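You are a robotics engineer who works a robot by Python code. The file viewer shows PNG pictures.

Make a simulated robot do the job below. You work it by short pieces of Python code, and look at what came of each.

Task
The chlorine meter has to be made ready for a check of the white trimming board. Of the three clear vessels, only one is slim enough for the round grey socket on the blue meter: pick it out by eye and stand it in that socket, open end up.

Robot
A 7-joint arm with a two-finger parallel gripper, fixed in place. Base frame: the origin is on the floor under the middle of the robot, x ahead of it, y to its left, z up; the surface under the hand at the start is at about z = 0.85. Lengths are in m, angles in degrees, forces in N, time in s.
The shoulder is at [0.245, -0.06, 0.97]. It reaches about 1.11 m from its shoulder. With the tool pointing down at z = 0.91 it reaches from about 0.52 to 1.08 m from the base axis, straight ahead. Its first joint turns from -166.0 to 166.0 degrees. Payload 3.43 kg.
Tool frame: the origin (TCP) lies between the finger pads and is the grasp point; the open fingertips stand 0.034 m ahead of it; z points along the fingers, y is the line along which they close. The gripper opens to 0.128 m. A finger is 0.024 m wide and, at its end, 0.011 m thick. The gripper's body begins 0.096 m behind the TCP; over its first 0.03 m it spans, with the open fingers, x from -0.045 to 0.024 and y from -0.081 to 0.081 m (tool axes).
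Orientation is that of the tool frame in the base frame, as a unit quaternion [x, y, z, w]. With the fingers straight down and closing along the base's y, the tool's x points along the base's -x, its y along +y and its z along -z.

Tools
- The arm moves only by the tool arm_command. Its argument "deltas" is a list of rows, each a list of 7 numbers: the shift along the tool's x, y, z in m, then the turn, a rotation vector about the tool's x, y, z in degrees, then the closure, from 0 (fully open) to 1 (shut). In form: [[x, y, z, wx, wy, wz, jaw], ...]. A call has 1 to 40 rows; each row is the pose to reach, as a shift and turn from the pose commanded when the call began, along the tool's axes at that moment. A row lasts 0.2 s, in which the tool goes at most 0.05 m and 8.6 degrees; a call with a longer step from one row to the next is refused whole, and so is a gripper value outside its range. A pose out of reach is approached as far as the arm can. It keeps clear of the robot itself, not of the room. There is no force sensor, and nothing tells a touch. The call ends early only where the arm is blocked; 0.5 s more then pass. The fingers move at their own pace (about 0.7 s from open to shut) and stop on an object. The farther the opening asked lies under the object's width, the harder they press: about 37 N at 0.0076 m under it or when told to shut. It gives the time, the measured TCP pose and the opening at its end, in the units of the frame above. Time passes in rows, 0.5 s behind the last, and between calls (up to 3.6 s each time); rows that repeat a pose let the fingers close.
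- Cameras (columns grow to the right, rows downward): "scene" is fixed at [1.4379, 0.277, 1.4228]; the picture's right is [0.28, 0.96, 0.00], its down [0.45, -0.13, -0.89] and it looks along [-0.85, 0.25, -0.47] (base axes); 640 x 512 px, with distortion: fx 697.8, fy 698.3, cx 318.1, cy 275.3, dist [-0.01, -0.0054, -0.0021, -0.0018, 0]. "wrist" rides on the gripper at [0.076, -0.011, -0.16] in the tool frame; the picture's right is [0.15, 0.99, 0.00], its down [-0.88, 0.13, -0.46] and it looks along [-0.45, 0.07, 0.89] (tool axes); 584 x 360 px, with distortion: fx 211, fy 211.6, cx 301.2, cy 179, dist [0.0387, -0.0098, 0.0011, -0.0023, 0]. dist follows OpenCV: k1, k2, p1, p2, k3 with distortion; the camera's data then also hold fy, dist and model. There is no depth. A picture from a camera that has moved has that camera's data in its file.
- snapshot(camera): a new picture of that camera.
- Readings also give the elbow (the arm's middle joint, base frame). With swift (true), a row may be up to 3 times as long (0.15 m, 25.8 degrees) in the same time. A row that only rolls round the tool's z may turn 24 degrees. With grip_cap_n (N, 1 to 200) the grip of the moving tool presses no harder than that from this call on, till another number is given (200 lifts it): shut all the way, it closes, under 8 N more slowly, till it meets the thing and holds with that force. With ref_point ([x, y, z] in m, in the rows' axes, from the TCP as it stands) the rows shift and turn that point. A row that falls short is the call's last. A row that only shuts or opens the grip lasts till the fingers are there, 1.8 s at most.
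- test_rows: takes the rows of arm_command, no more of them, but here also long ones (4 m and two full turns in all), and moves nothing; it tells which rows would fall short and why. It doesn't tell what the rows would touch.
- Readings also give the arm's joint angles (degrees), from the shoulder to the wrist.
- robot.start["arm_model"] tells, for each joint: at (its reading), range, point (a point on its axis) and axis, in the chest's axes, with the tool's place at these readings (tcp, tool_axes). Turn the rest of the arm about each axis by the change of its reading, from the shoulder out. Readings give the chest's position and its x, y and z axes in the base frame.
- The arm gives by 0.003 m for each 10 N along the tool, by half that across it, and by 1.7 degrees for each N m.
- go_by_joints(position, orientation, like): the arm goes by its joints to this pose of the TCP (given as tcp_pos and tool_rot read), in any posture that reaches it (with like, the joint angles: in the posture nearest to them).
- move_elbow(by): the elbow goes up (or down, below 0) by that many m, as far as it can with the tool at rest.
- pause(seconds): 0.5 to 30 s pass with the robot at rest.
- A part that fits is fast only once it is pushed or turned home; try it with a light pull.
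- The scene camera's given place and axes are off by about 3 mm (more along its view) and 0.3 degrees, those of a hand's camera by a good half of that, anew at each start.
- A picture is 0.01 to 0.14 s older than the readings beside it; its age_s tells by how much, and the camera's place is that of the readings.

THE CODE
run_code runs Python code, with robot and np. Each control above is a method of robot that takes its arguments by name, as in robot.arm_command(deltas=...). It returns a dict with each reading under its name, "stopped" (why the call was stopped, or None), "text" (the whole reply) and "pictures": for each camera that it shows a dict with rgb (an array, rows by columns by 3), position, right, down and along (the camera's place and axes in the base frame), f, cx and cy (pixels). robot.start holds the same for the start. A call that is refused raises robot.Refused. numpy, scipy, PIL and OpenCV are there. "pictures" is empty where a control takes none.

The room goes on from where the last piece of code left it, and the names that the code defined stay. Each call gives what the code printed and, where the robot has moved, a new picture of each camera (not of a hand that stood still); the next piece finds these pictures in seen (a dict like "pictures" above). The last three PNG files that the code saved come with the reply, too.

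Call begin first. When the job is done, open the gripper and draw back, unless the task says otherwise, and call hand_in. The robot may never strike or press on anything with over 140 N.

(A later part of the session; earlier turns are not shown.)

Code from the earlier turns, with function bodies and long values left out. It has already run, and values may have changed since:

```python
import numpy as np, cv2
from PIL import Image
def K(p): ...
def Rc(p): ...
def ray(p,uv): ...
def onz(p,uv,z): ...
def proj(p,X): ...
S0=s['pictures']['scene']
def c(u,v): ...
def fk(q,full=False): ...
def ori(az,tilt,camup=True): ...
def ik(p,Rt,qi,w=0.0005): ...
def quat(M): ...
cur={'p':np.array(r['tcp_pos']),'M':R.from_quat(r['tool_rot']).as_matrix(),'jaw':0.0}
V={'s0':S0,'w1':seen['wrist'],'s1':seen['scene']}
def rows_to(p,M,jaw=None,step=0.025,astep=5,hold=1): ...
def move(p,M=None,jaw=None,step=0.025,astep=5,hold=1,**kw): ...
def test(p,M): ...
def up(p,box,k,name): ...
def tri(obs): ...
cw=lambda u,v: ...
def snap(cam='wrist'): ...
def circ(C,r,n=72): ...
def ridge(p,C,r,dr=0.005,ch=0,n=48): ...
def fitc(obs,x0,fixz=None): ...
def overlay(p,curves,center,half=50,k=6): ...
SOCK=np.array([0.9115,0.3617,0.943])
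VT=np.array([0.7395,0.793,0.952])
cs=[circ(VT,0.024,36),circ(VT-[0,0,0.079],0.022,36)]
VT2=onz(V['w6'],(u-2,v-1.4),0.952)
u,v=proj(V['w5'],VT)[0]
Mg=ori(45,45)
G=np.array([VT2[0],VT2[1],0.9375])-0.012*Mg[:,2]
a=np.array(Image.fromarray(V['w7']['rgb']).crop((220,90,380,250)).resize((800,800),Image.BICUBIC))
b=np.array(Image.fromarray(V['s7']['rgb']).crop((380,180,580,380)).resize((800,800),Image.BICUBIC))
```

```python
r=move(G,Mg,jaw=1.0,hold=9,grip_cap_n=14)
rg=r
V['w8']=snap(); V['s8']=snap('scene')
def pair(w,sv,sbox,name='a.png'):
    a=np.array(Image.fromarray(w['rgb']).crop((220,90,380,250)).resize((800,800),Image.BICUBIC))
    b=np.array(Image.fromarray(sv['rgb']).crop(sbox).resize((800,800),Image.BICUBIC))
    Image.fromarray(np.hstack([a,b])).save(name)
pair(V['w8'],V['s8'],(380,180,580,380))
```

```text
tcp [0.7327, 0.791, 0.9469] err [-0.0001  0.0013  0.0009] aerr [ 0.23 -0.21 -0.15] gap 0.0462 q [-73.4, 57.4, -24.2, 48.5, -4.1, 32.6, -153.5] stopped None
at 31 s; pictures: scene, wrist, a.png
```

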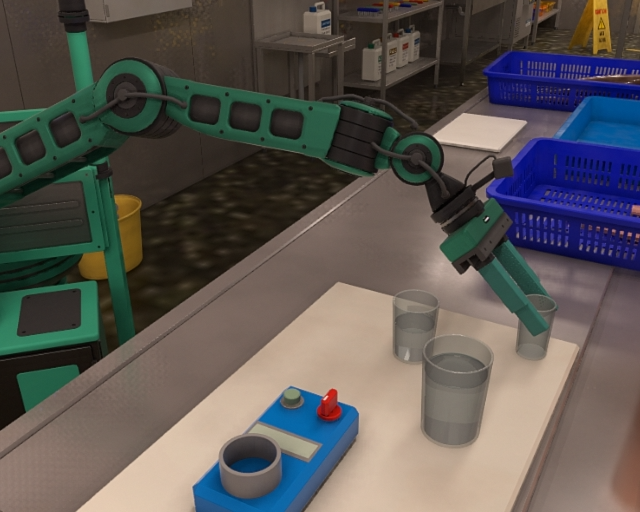

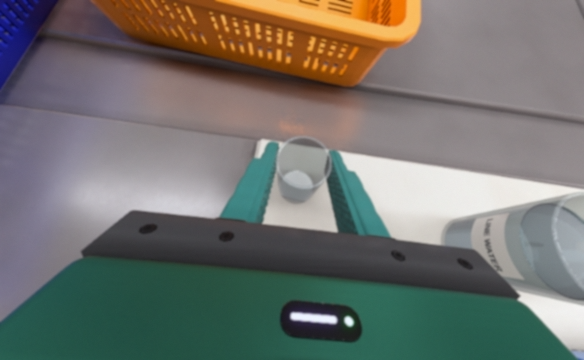

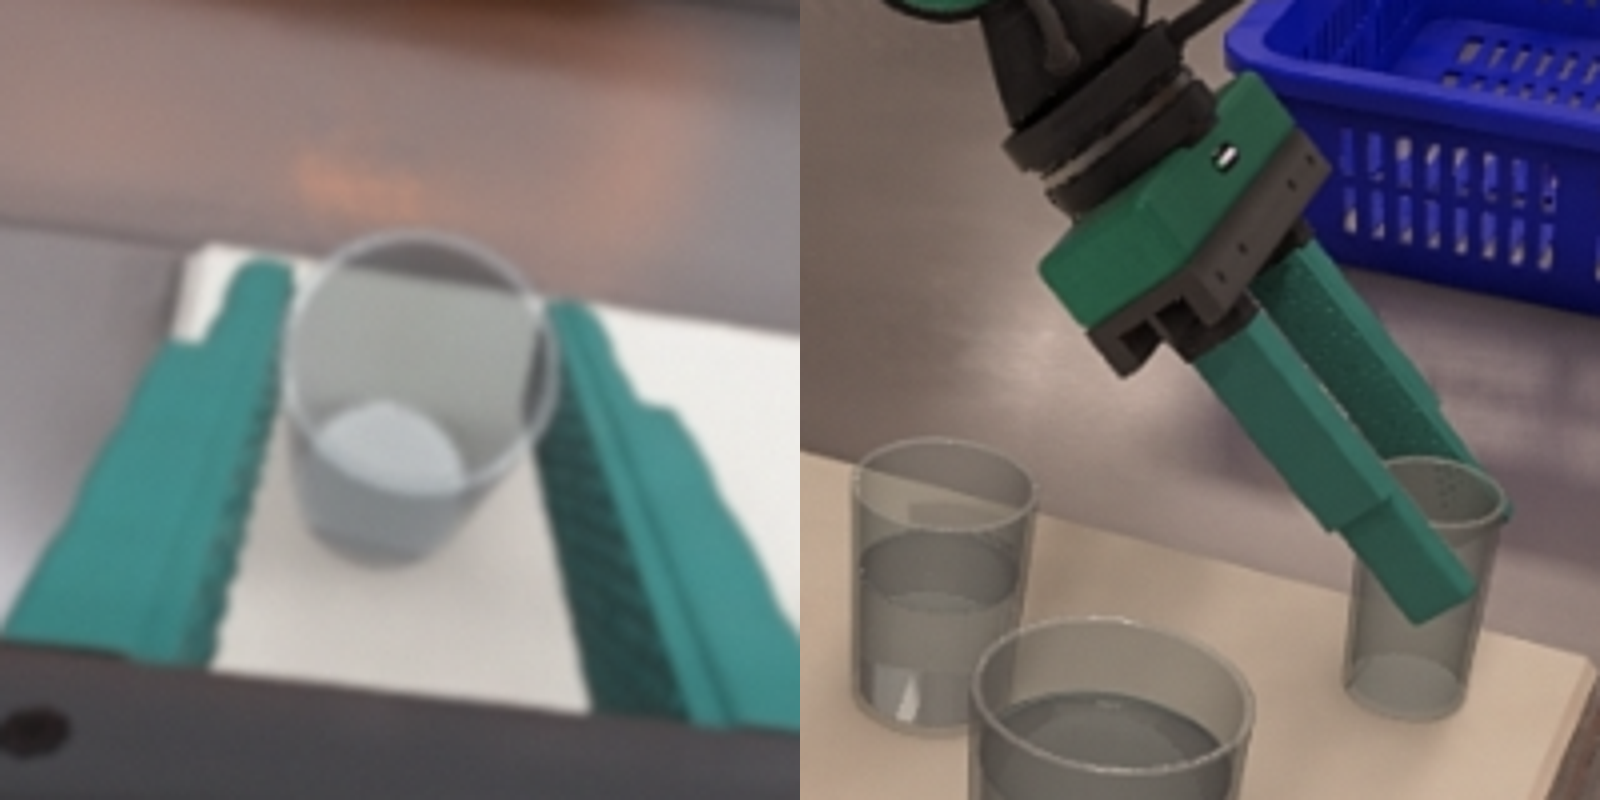

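```python
r=move(G+[0,0,0.03],Mg,step=0.008,hold=1)
r=move(G+[-0.01,-0.015,0.15],Mg,step=0.02,hold=2)
V['w9']=snap(); V['s9']=snap('scene')
pair(V['w9'],V['s9'],(400,80,600,280))
```

```text
tcp [0.7315, 0.7904, 0.9766] err [-0.0013  0.0007  0.0006] aerr [-0.03  0.12 -0.22] gap 0.0462 q [-72.6, 56.9, -24.2, 44.8, -5.2, 37.0, -153.3] stopped None
tcp [0.723, 0.7756, 1.0967] err [0.0002 0.0009 0.0007] aerr [-0.25  0.32  0.17] gap 0.0457 q [-70.6, 53.1, -23.9, 34.2, -9.0, 50.4, -152.6] stopped None
at 35 s; pictures: scene, wrist, a.png
```

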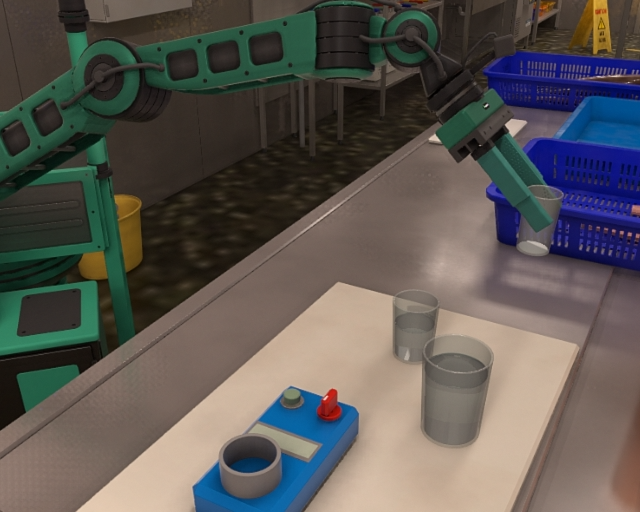

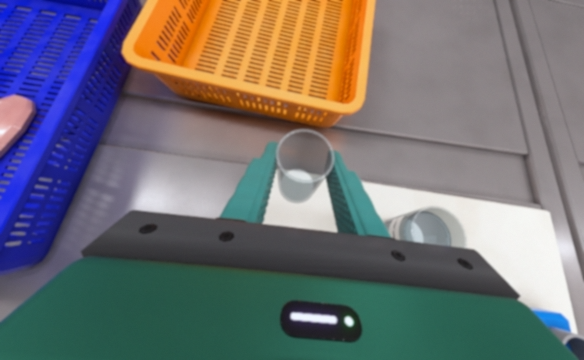

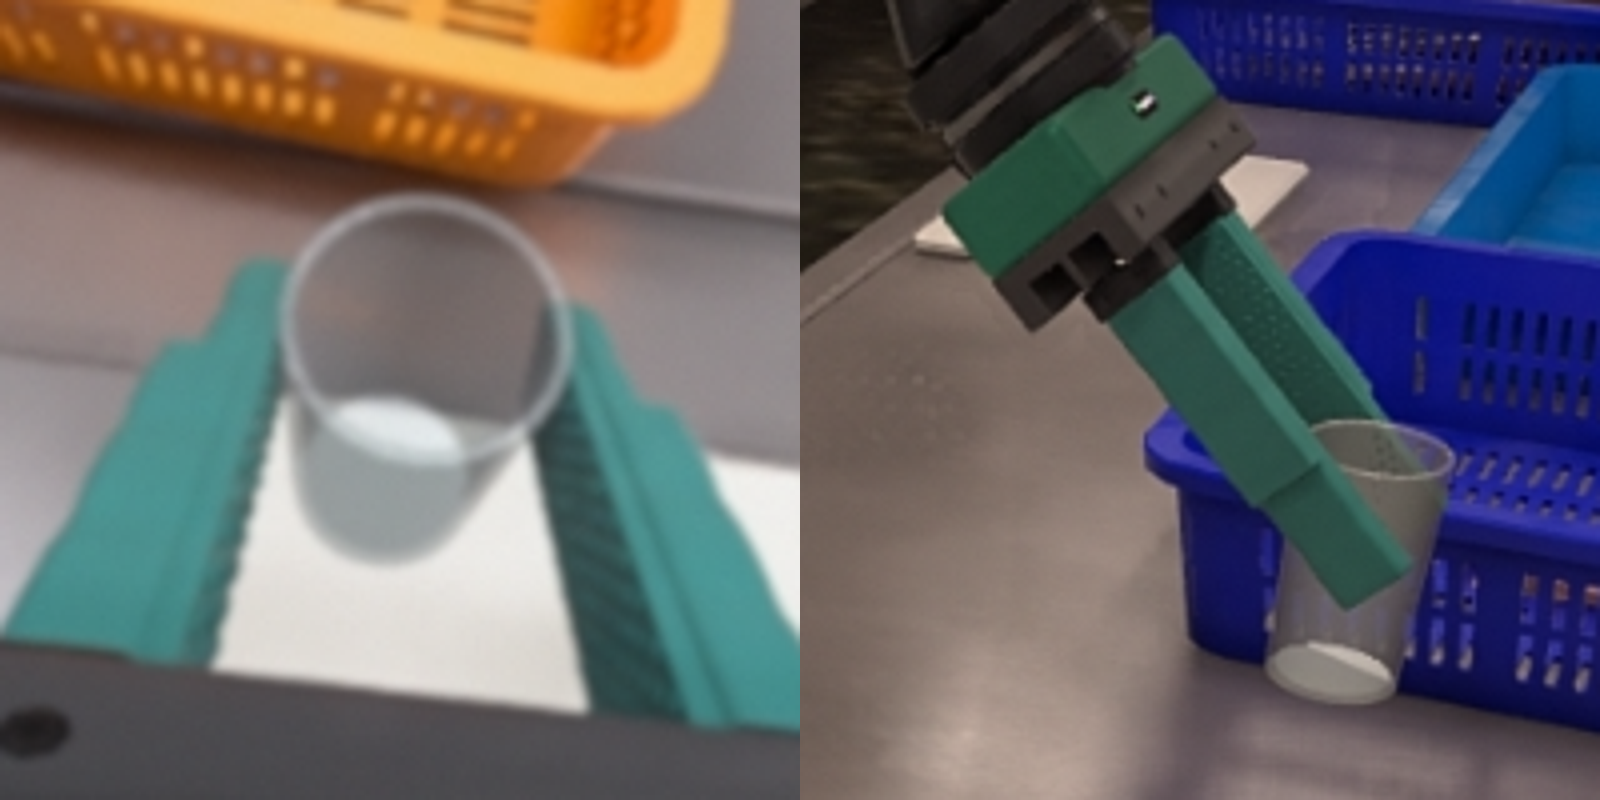

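```python
r=robot.pause(seconds=2); print(r['text'])
V['w10']=snap(); V['s10']=snap('scene')
def crop(p,box,k): 
    im=Image.fromarray(p['rgb']).crop(box); return np.array(im.resize((im.width*k,im.height*k),Image.BICUBIC))
Image.fromarray(np.hstack([crop(V[k],(265,120,345,210),8) for k in ('w8','w9','w10')])).save('a.png')
Image.fromarray(np.hstack([crop(V['s8'],(500,280,580,370),8)]+[crop(V[k],(500,175,580,265),8) for k in ('s9','s10')])).save('b.png')
```

```text
time: 36.6
tcp_pos: [0.723, 0.7754, 1.0964]
tool_rot: [0.854, 0.354, 0.353, -0.145]
finger_gap: 0.0457
joint angles: [-70.9, 52.9, -24.4, 34.7, -9.0, 49.9, -152.6]
elbow: [0.387, 0.2975, 1.2145]
chest position: [0.2587, 0.0011, 0.967]
chest axes: [[0.9999, 0.0, -0.0137], [0.0, 1.0, -0.0001], [0.0137, 0.0001, 0.9999]]
at 37 s; pictures: scene, wrist, a.png, b.png
```

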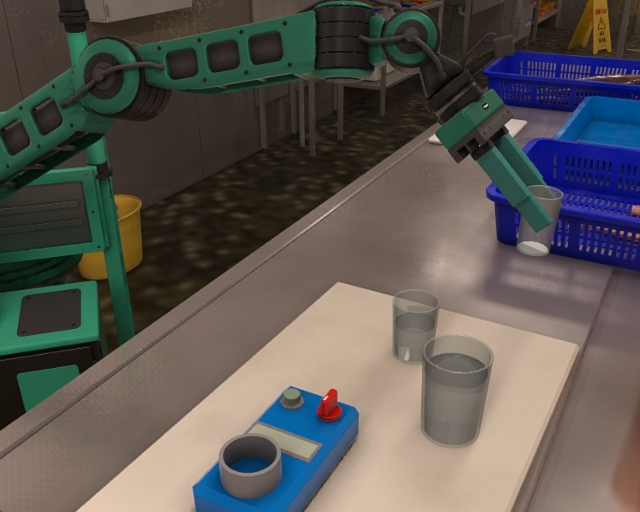

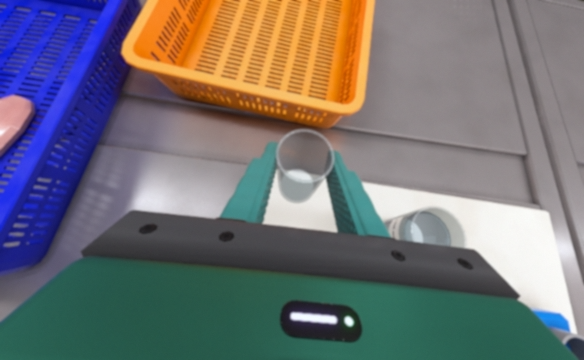

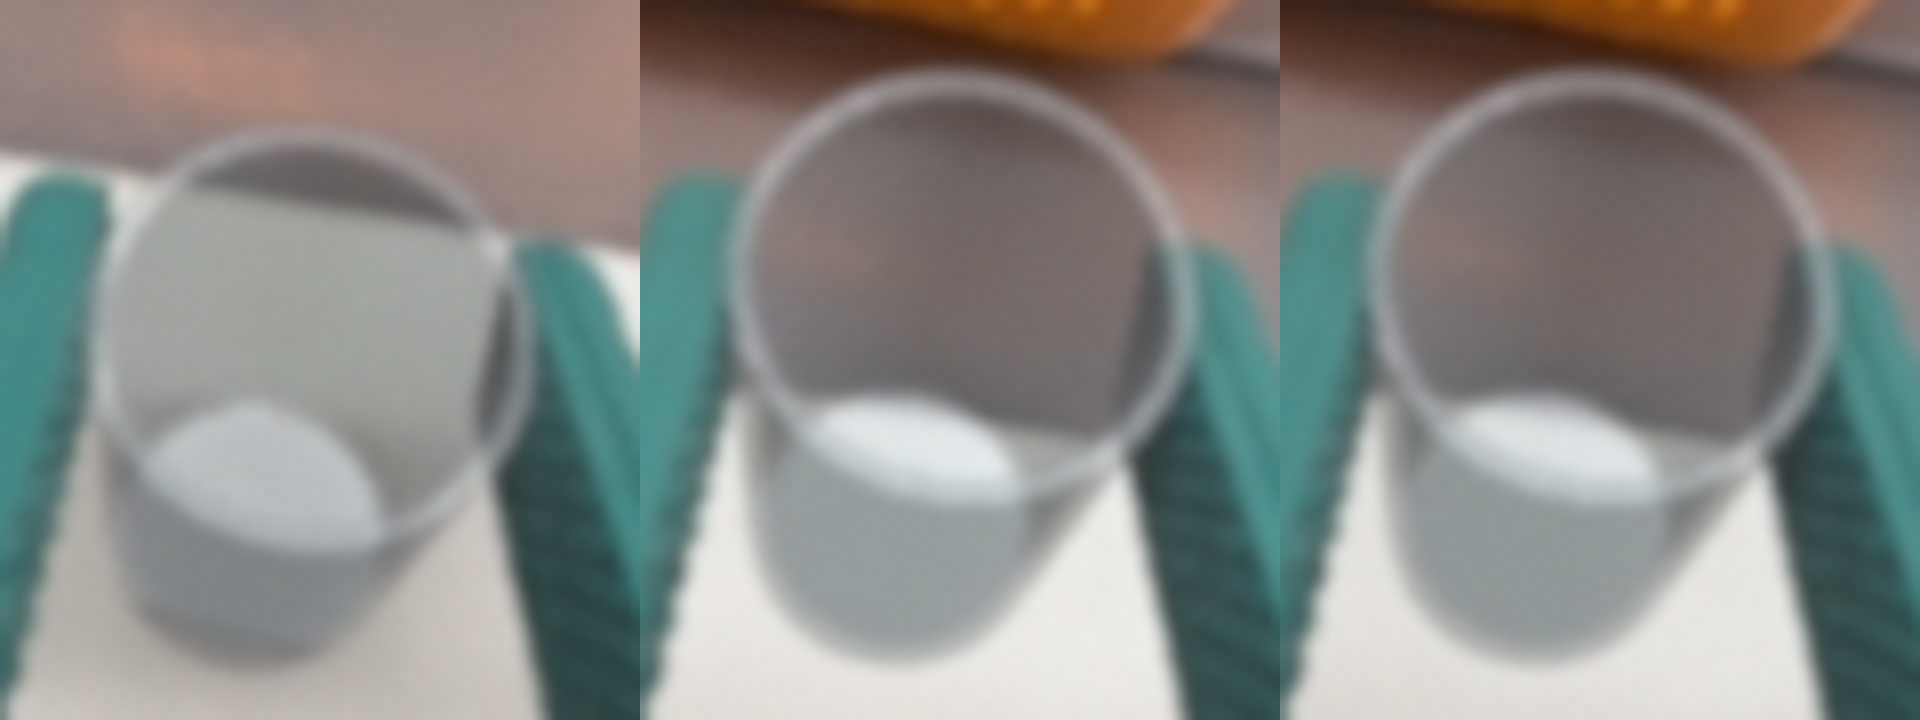

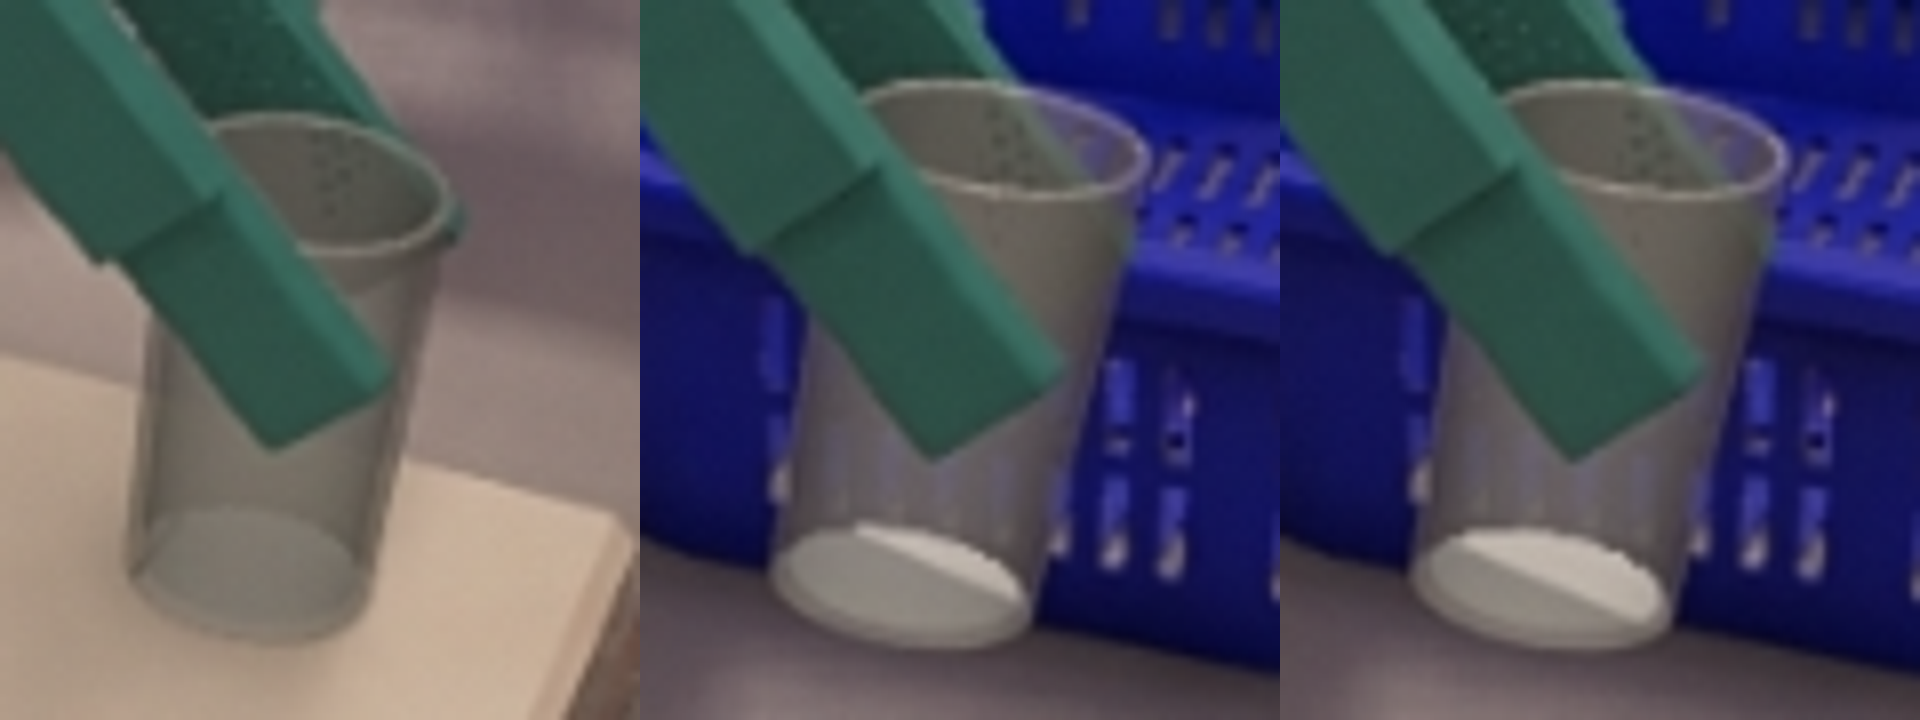

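```python
def cp(box,k): return lambda u,v:(box[0]+(u+.5)/k-.5,box[1]+(v+.5)/k-.5)
fw=cp((265,120),8); f8=cp((500,280),8); f10=cp((500,175),8)
T8=tri([(V['w8'],fw(312.5,339)),(V['s8'],f8(312,185))]); B8=tri([(V['w8'],fw(255,530)),(V['s8'],f8(250,574))])
T10=tri([(V['w10'],fw(323.5,286)),(V['s10'],f10(356,139))]); B10=tri([(V['w10'],fw(257,524)),(V['s10'],f10(260,590))])
print(T8,B8,T10,B10,sep='\n')
p8=np.array(rg['tcp_pos']); p10=np.array(r['tcp_pos'])
h=np.array([1,1,0])/2**.5; l=np.array([-1,1,0])/2**.5; Hm=np.array([h,l,[0,0,1]])
for n,X,p in (('T8',T8,p8),('B8',B8,p8),('T10',T10,p10),('B10',B10,p10)): print(n,(Hm@(X[0]-p)).round(4))
```

```text
(array([0.7375, 0.7945, 0.951 ]), [array([0.3, 1.5]), array([ 0.9, -0.3])])
(array([0.7389, 0.7952, 0.8728]), [array([0.3, 1.5]), array([ 1.3, -0.2])])
(array([0.7303, 0.781 , 1.1094]), [array([0.4, 2.4]), array([ 1.5, -0.5])])
(array([0.7287, 0.7786, 1.0308]), [array([0.4, 2.3]), array([ 2.1, -0.3])])
T8 [ 0.0059 -0.0009  0.0041]
B8 [ 0.0074 -0.0014 -0.0741]
T10 [ 0.0091 -0.0012  0.013 ]
B10 [ 0.0063 -0.0018 -0.0656]
at 37 s; pictures: none, as the robot has not moved
```

```python
bt=Mg.T@(Hm.T@np.array([0.0070,0,-0.0656])); tt=Mg.T@(Hm.T@np.array([0.0110,0,0.013]))
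Mp=ori(22,48); print('axis',Mp@(tt-bt)/np.linalg.norm(tt-bt),'bottom off',Mp@bt)
Pa=np.array([SOCK[0],SOCK[1],1.035])-Mp@bt; print(Pa)
test(Pa,Mp)
r=move(Pa,Mp,step=0.02,hold=2)
V['w11']=snap(); V['s11']=snap('scene')
pair(V['w11'],V['s11'],(150,260,400,510))
```

```text
axis [-1.40297439e-03 -5.66838447e-04  9.99998855e-01] bottom off [ 0.00966464  0.00390477 -0.06514375]
[0.90183536 0.35779523 1.10014375]
every row is in reach
tcp [0.9022, 0.358, 1.0999] err [ 0.0004  0.0002 -0.0002] aerr [-0.14  0.17 -0.22] gap 0.0457 q [-67.2, 24.0, -43.1, 91.6, -7.5, 21.4, -162.2] stopped None
at 42 s; pictures: scene, wrist, a.png
```

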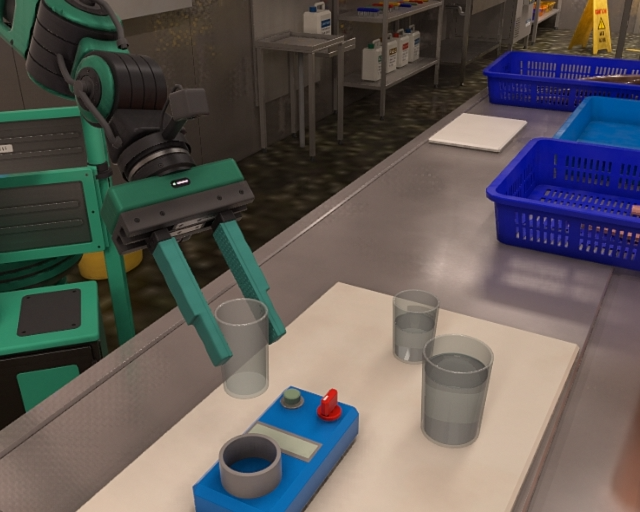

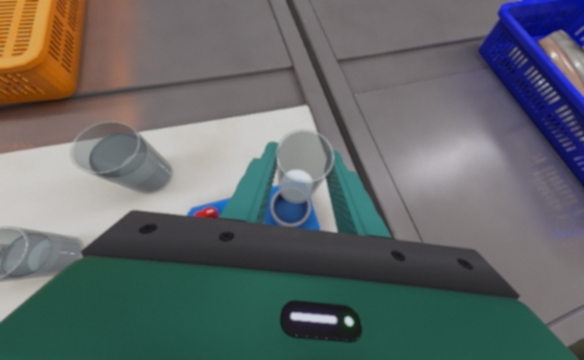

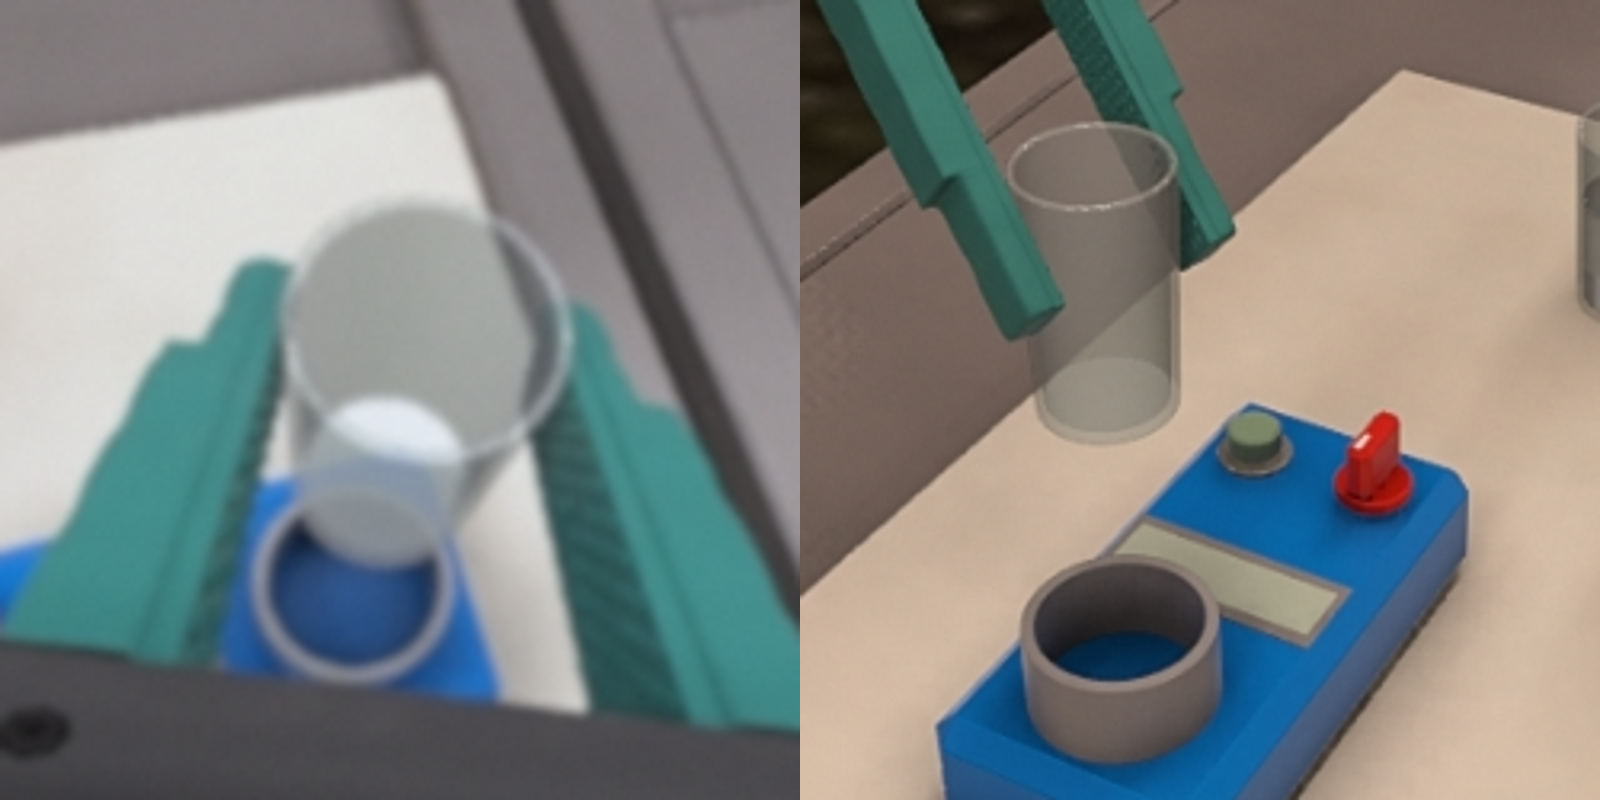

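```python
Pb=np.array([SOCK[0],SOCK[1],0.951])-Mp@bt
r=move(Pb,Mp,step=0.012,hold=3)
V['w12']=snap(); V['s12']=snap('scene')
Image.fromarray(np.hstack([crop(V['w12'],(255,120,355,230),9),crop(V['s12'],(200,360,300,510),7)[:990]])).save('a.png')
```

```text
tcp [0.9022, 0.3583, 1.0166] err [0.0004 0.0005 0.0005] aerr [-0.2  -0.11 -0.27] gap 0.0457 q [-67.2, 28.5, -43.1, 98.5, -8.1, 10.7, -160.6] stopped None
at 45 s; pictures: scene, wrist, a.png
```

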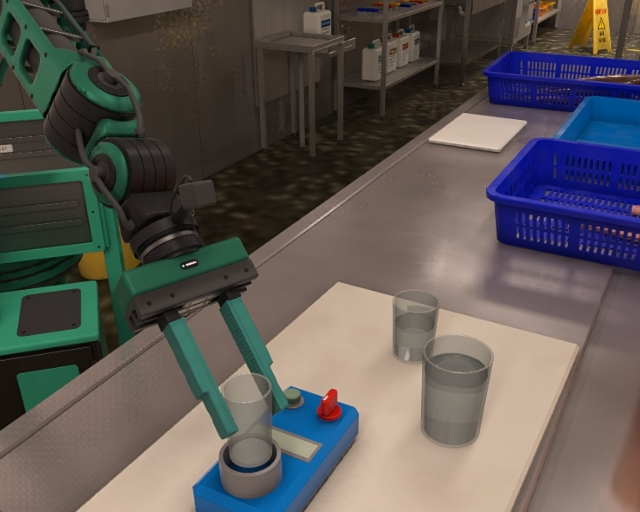

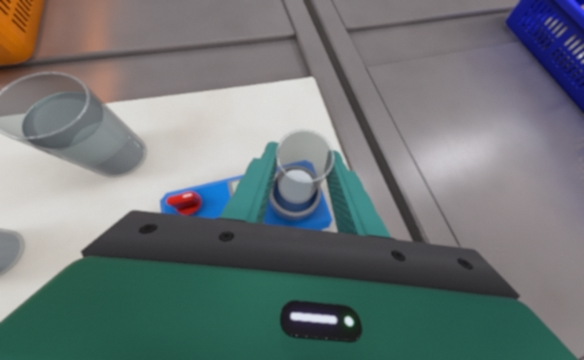

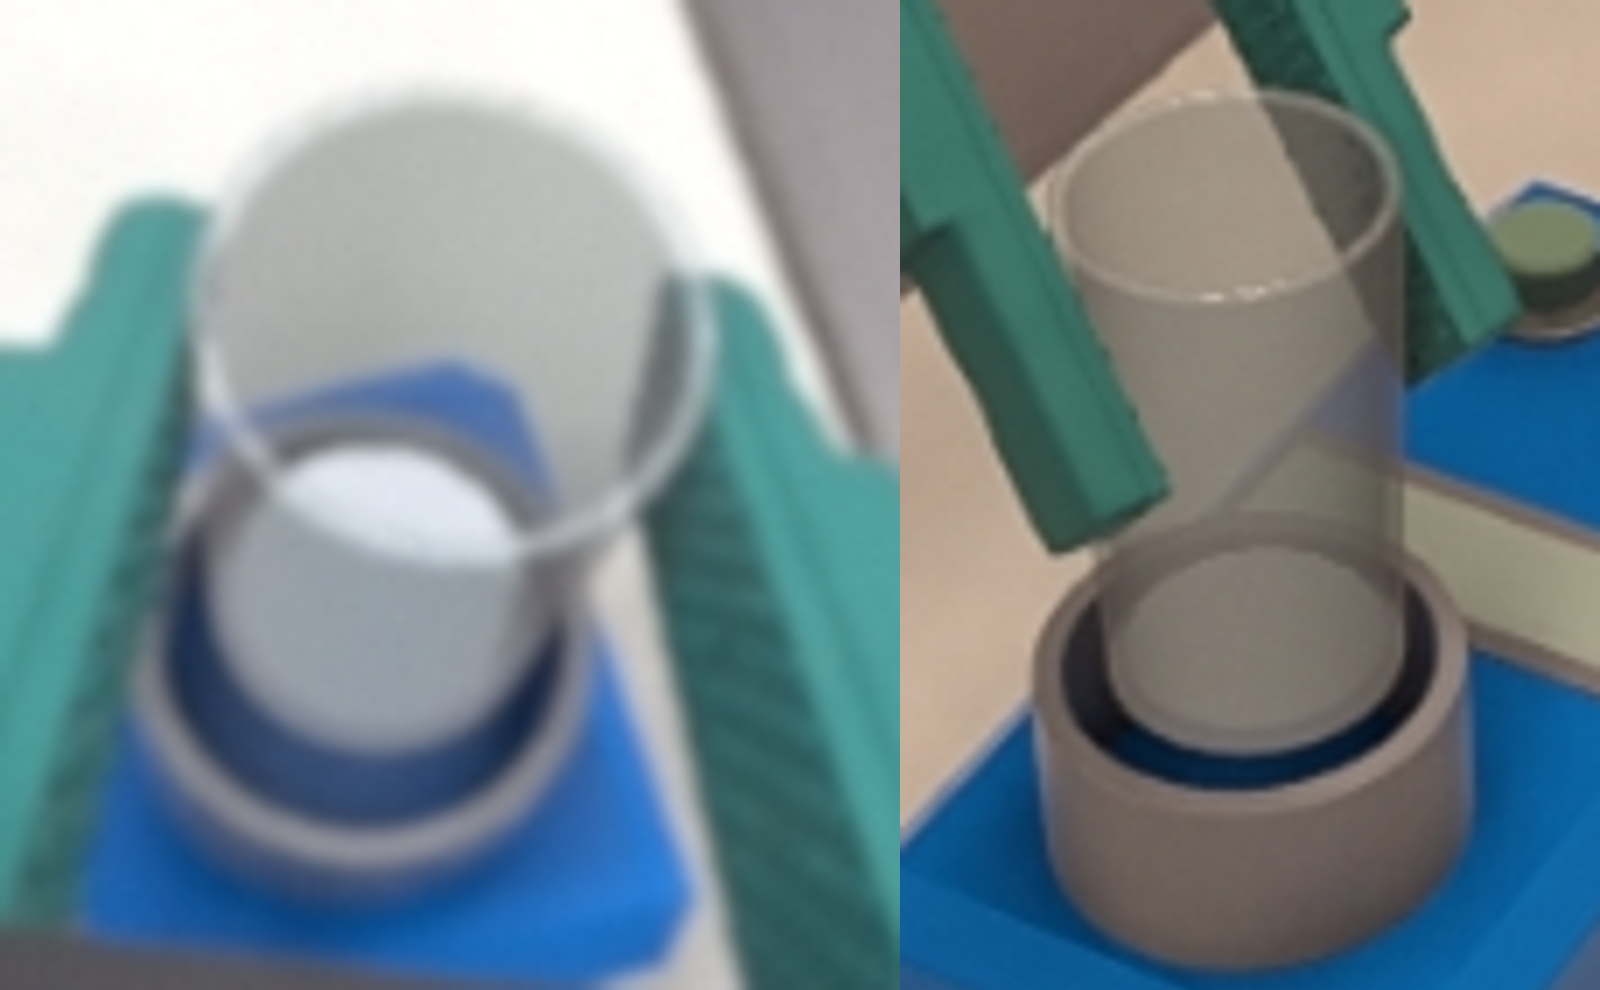

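```python
fw=cp((255,120),9); fs=cp((200,360),7)
B=tri([(V['w12'],fw(372,598)),(V['s12'],fs(1254-900,648))]); S=tri([(V['w12'],fw(362,636)),(V['s12'],fs(1250-900,662))]); T=tri([(V['w12'],fw(454,322)),(V['s12'],fs(1228-900,194))])
print(B,S,T,sep='\n'); print('B-S',B[0]-S[0],'T-B',T[0]-B[0])
# socket depth from scene: front outer edge top vs. bottom
Ptop=onz(V['s12'],fs(1235-900,812),S[0][2]); 
for dz in (0.028,0.030,0.032,0.034): print(dz,(proj(V['s12'],Ptop-[0,0,dz])[0]-[200,360]+.5)*7)
```

```text
(array([0.9137, 0.3616, 0.949 ]), [array([0.8, 0.5]), array([ 1. , -0.3])])
(array([0.9104, 0.3611, 0.9436]), [array([0.5, 0.3]), array([ 0.7, -0.2])])
(array([0.9134, 0.3614, 1.0278]), [array([0.7, 0.4]), array([ 0.6, -0.2])])
B-S [0.0033 0.0005 0.0054] T-B [-0.0003 -0.0002  0.0788]
0.028 [344.76745488 962.61787589]
0.03 [345.43122551 973.14097656]
0.032 [346.09312515 983.63446589]
0.034 [346.75316164 994.09846398]
at 45 s; pictures: none, as the robot has not moved
```

```python
Pc=Pb+[-0.0027,-0.0002,0]
r=move(Pc,Mp,step=0.005,hold=1)
r=move(Pc+[0,0,-0.027],Mp,step=0.005,hold=2)
V['w13']=snap(); V['s13']=snap('scene')
Image.fromarray(np.hstack([crop(V['w13'],(255,120,355,230),9),crop(V['s13'],(200,360,300,510),7)[:990]])).save('a.png')
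```

```text
tcp [0.8987, 0.357, 1.0159] err [-0.0004 -0.0006 -0.0002] aerr [-0.09 -0.09 -0.22] gap 0.0457 q [-67.6, 28.2, -43.1, 99.0, -7.7, 10.6, -160.7] stopped None
tcp [0.8991, 0.3582, 0.9896] err [-0.      0.0006  0.0005] aerr [-0.09 -0.09 -0.22] gap 0.0457 q [-67.0, 30.0, -42.4, 100.7, -7.7, 7.3, -160.1] stopped None
at 47 s; pictures: scene, wrist, a.png
```

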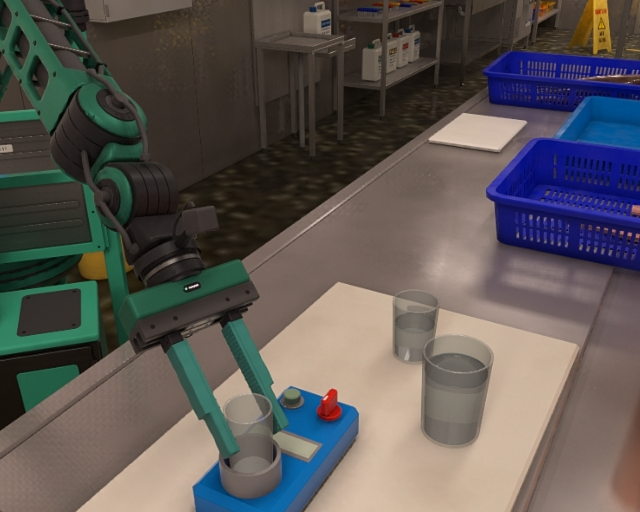

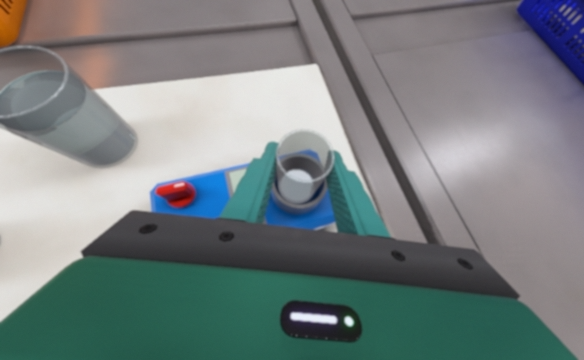

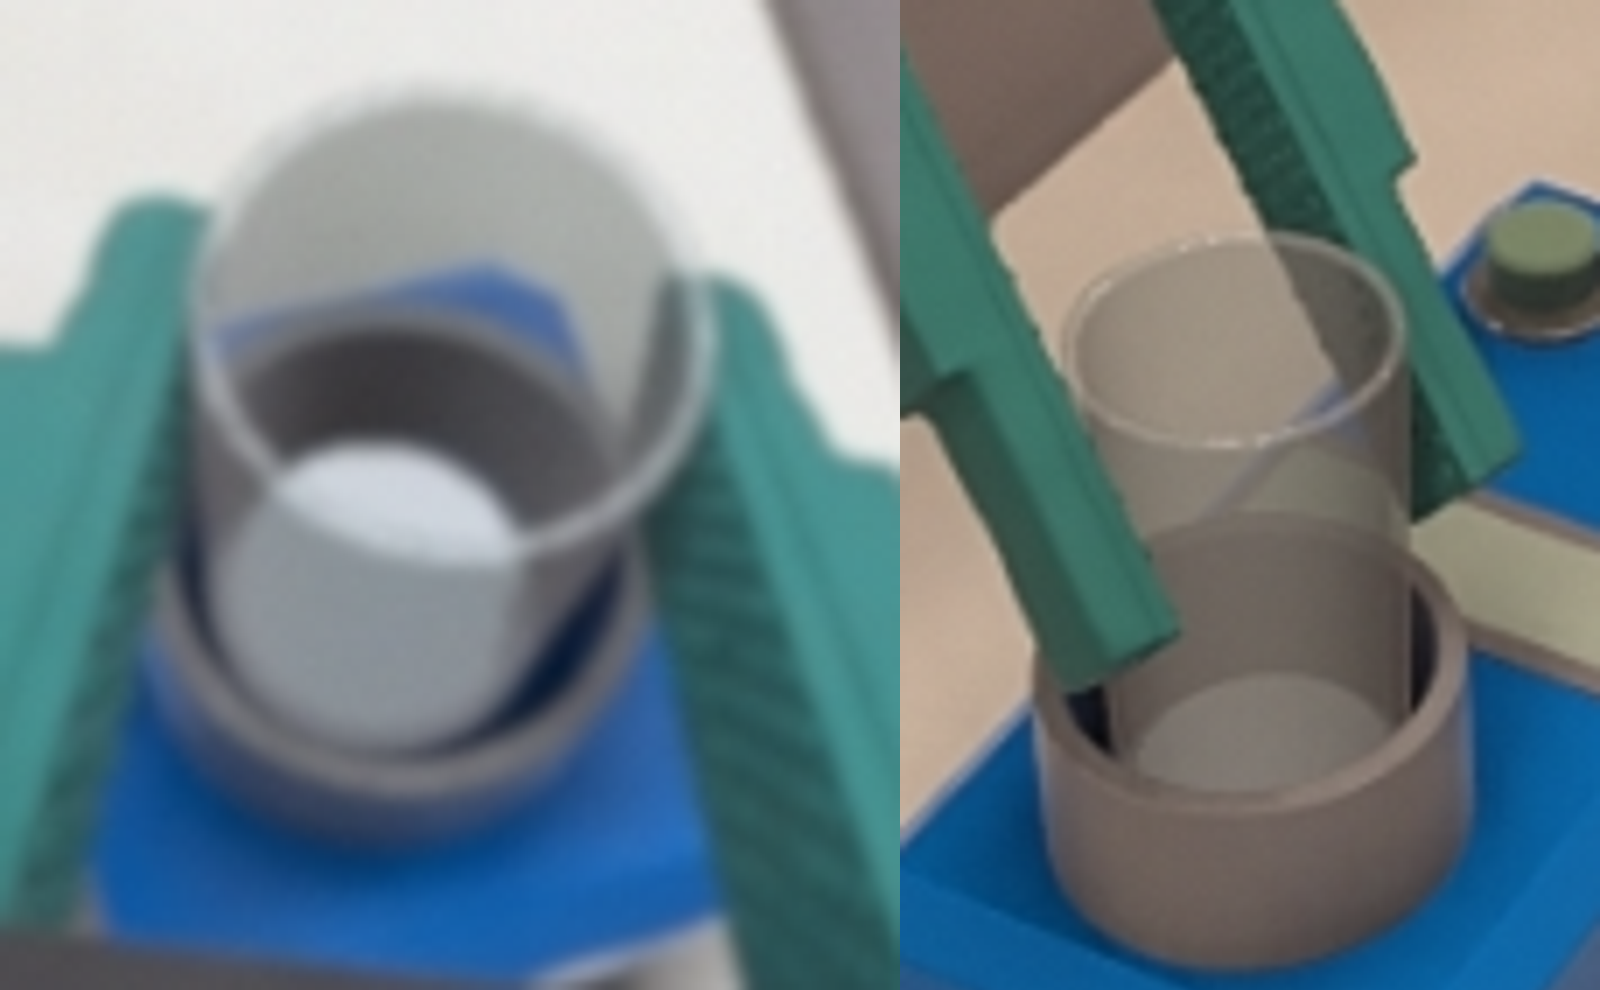

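```python
r=move(Pc+[0,-0.0005,-0.036],Mp,step=0.002,hold=2)
V['w14']=snap(); V['s14']=snap('scene')
Image.fromarray(np.hstack([crop(V['w14'],(255,120,355,230),9),crop(V['s14'],(200,360,300,510),7)[:990]])).save('a.png')
```

```text
tcp [0.9006, 0.3574, 0.9824] err [0.0015 0.0003 0.0023] aerr [ 0.01 -0.07 -0.17] gap 0.0457 q [-66.7, 30.4, -42.2, 101.3, -7.9, 6.3, -159.9] stopped None
at 49 s; pictures: scene, wrist, a.png
```

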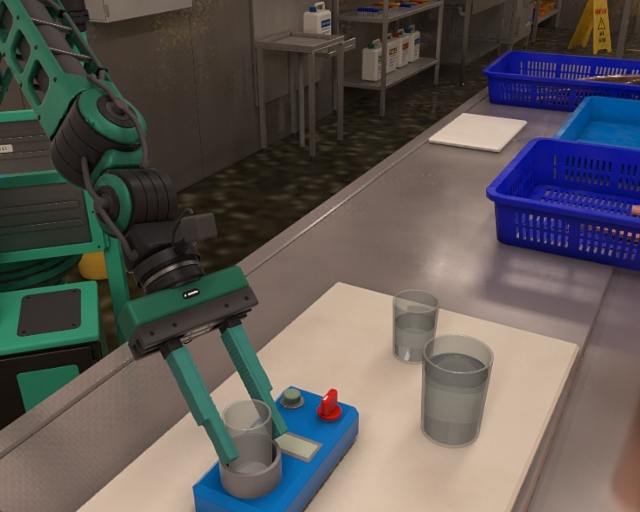

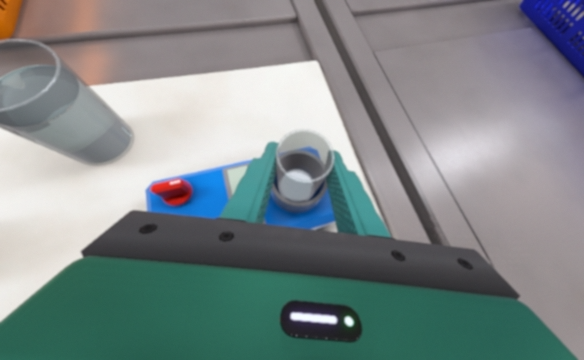

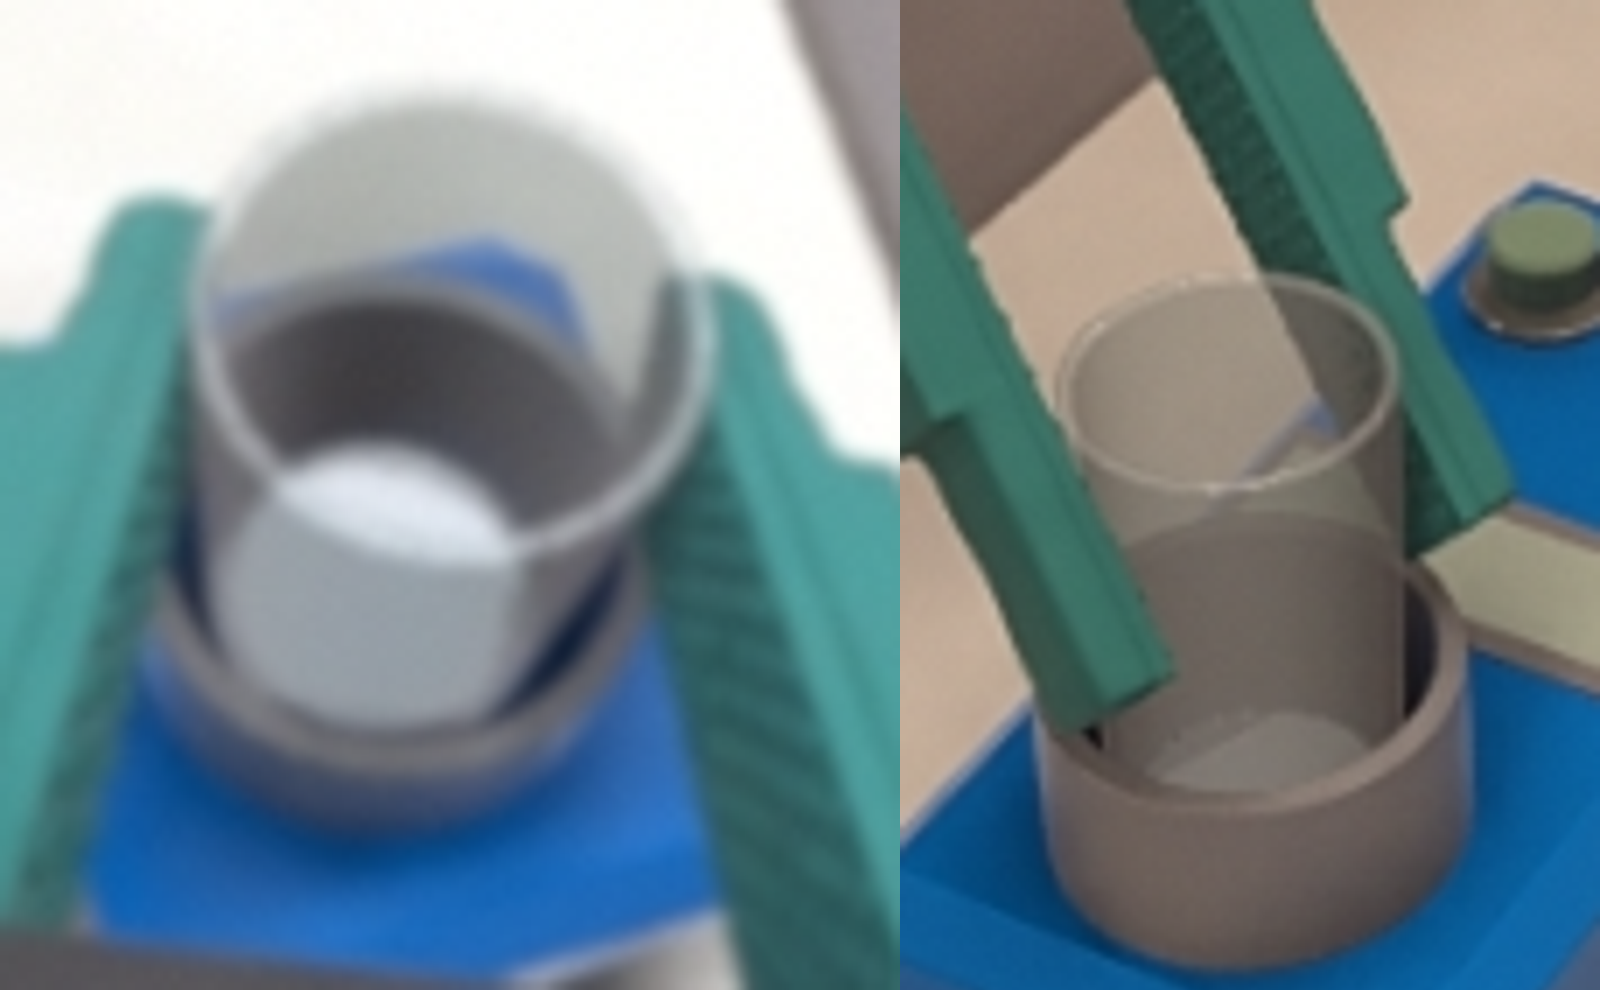

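```python
Pd=cur['p']+[0,0,0.001]
r=move(Pd,Mp,jaw=0.38,hold=7)
assert r['finger_gap']>0.07
r=move(Pd-0.05*Mp[:,2]+[0,0,0.03],Mp,step=0.012,hold=1)
r=move(cur['p']+[-0.02,-0.01,0.07],Mp,jaw=0.0,step=0.02,hold=4)
V['w15']=snap(); V['s15']=snap('scene')
Image.fromarray(np.hstack([crop(V['w15'],(245,80,345,190),9),crop(V['s15'],(200,360,300,510),7)[:990]])).save('a.png')
Image.fromarray(np.vstack([crop(S0,(160,270,620,512),3),crop(V['s15'],(160,270,620,512),3)])).save('b.png')
```

```text
tcp [0.8994, 0.3576, 0.9803] err [ 0.0003  0.0005 -0.0008] aerr [-0.01  0.04 -0.17] gap 0.0792 q [-66.7, 30.4, -42.1, 101.3, -7.9, 6.3, -159.9] stopped None
tcp [0.8653, 0.3432, 1.0448] err [0.0006 0.     0.0002] aerr [-0.01  0.04 -0.17] gap 0.0792 q [-71.6, 22.0, -43.7, 103.3, -3.8, 12.2, -162.8] stopped None
tcp [0.846, 0.3322, 1.115] err [ 0.0013 -0.001   0.0004] aerr [ 0.06  0.21 -0.13] gap 0.1276 q [-75.0, 15.2, -44.5, 100.8, 0.2, 20.6, -165.9] stopped None
at 55 s; pictures: scene, wrist, a.png, b.png
```

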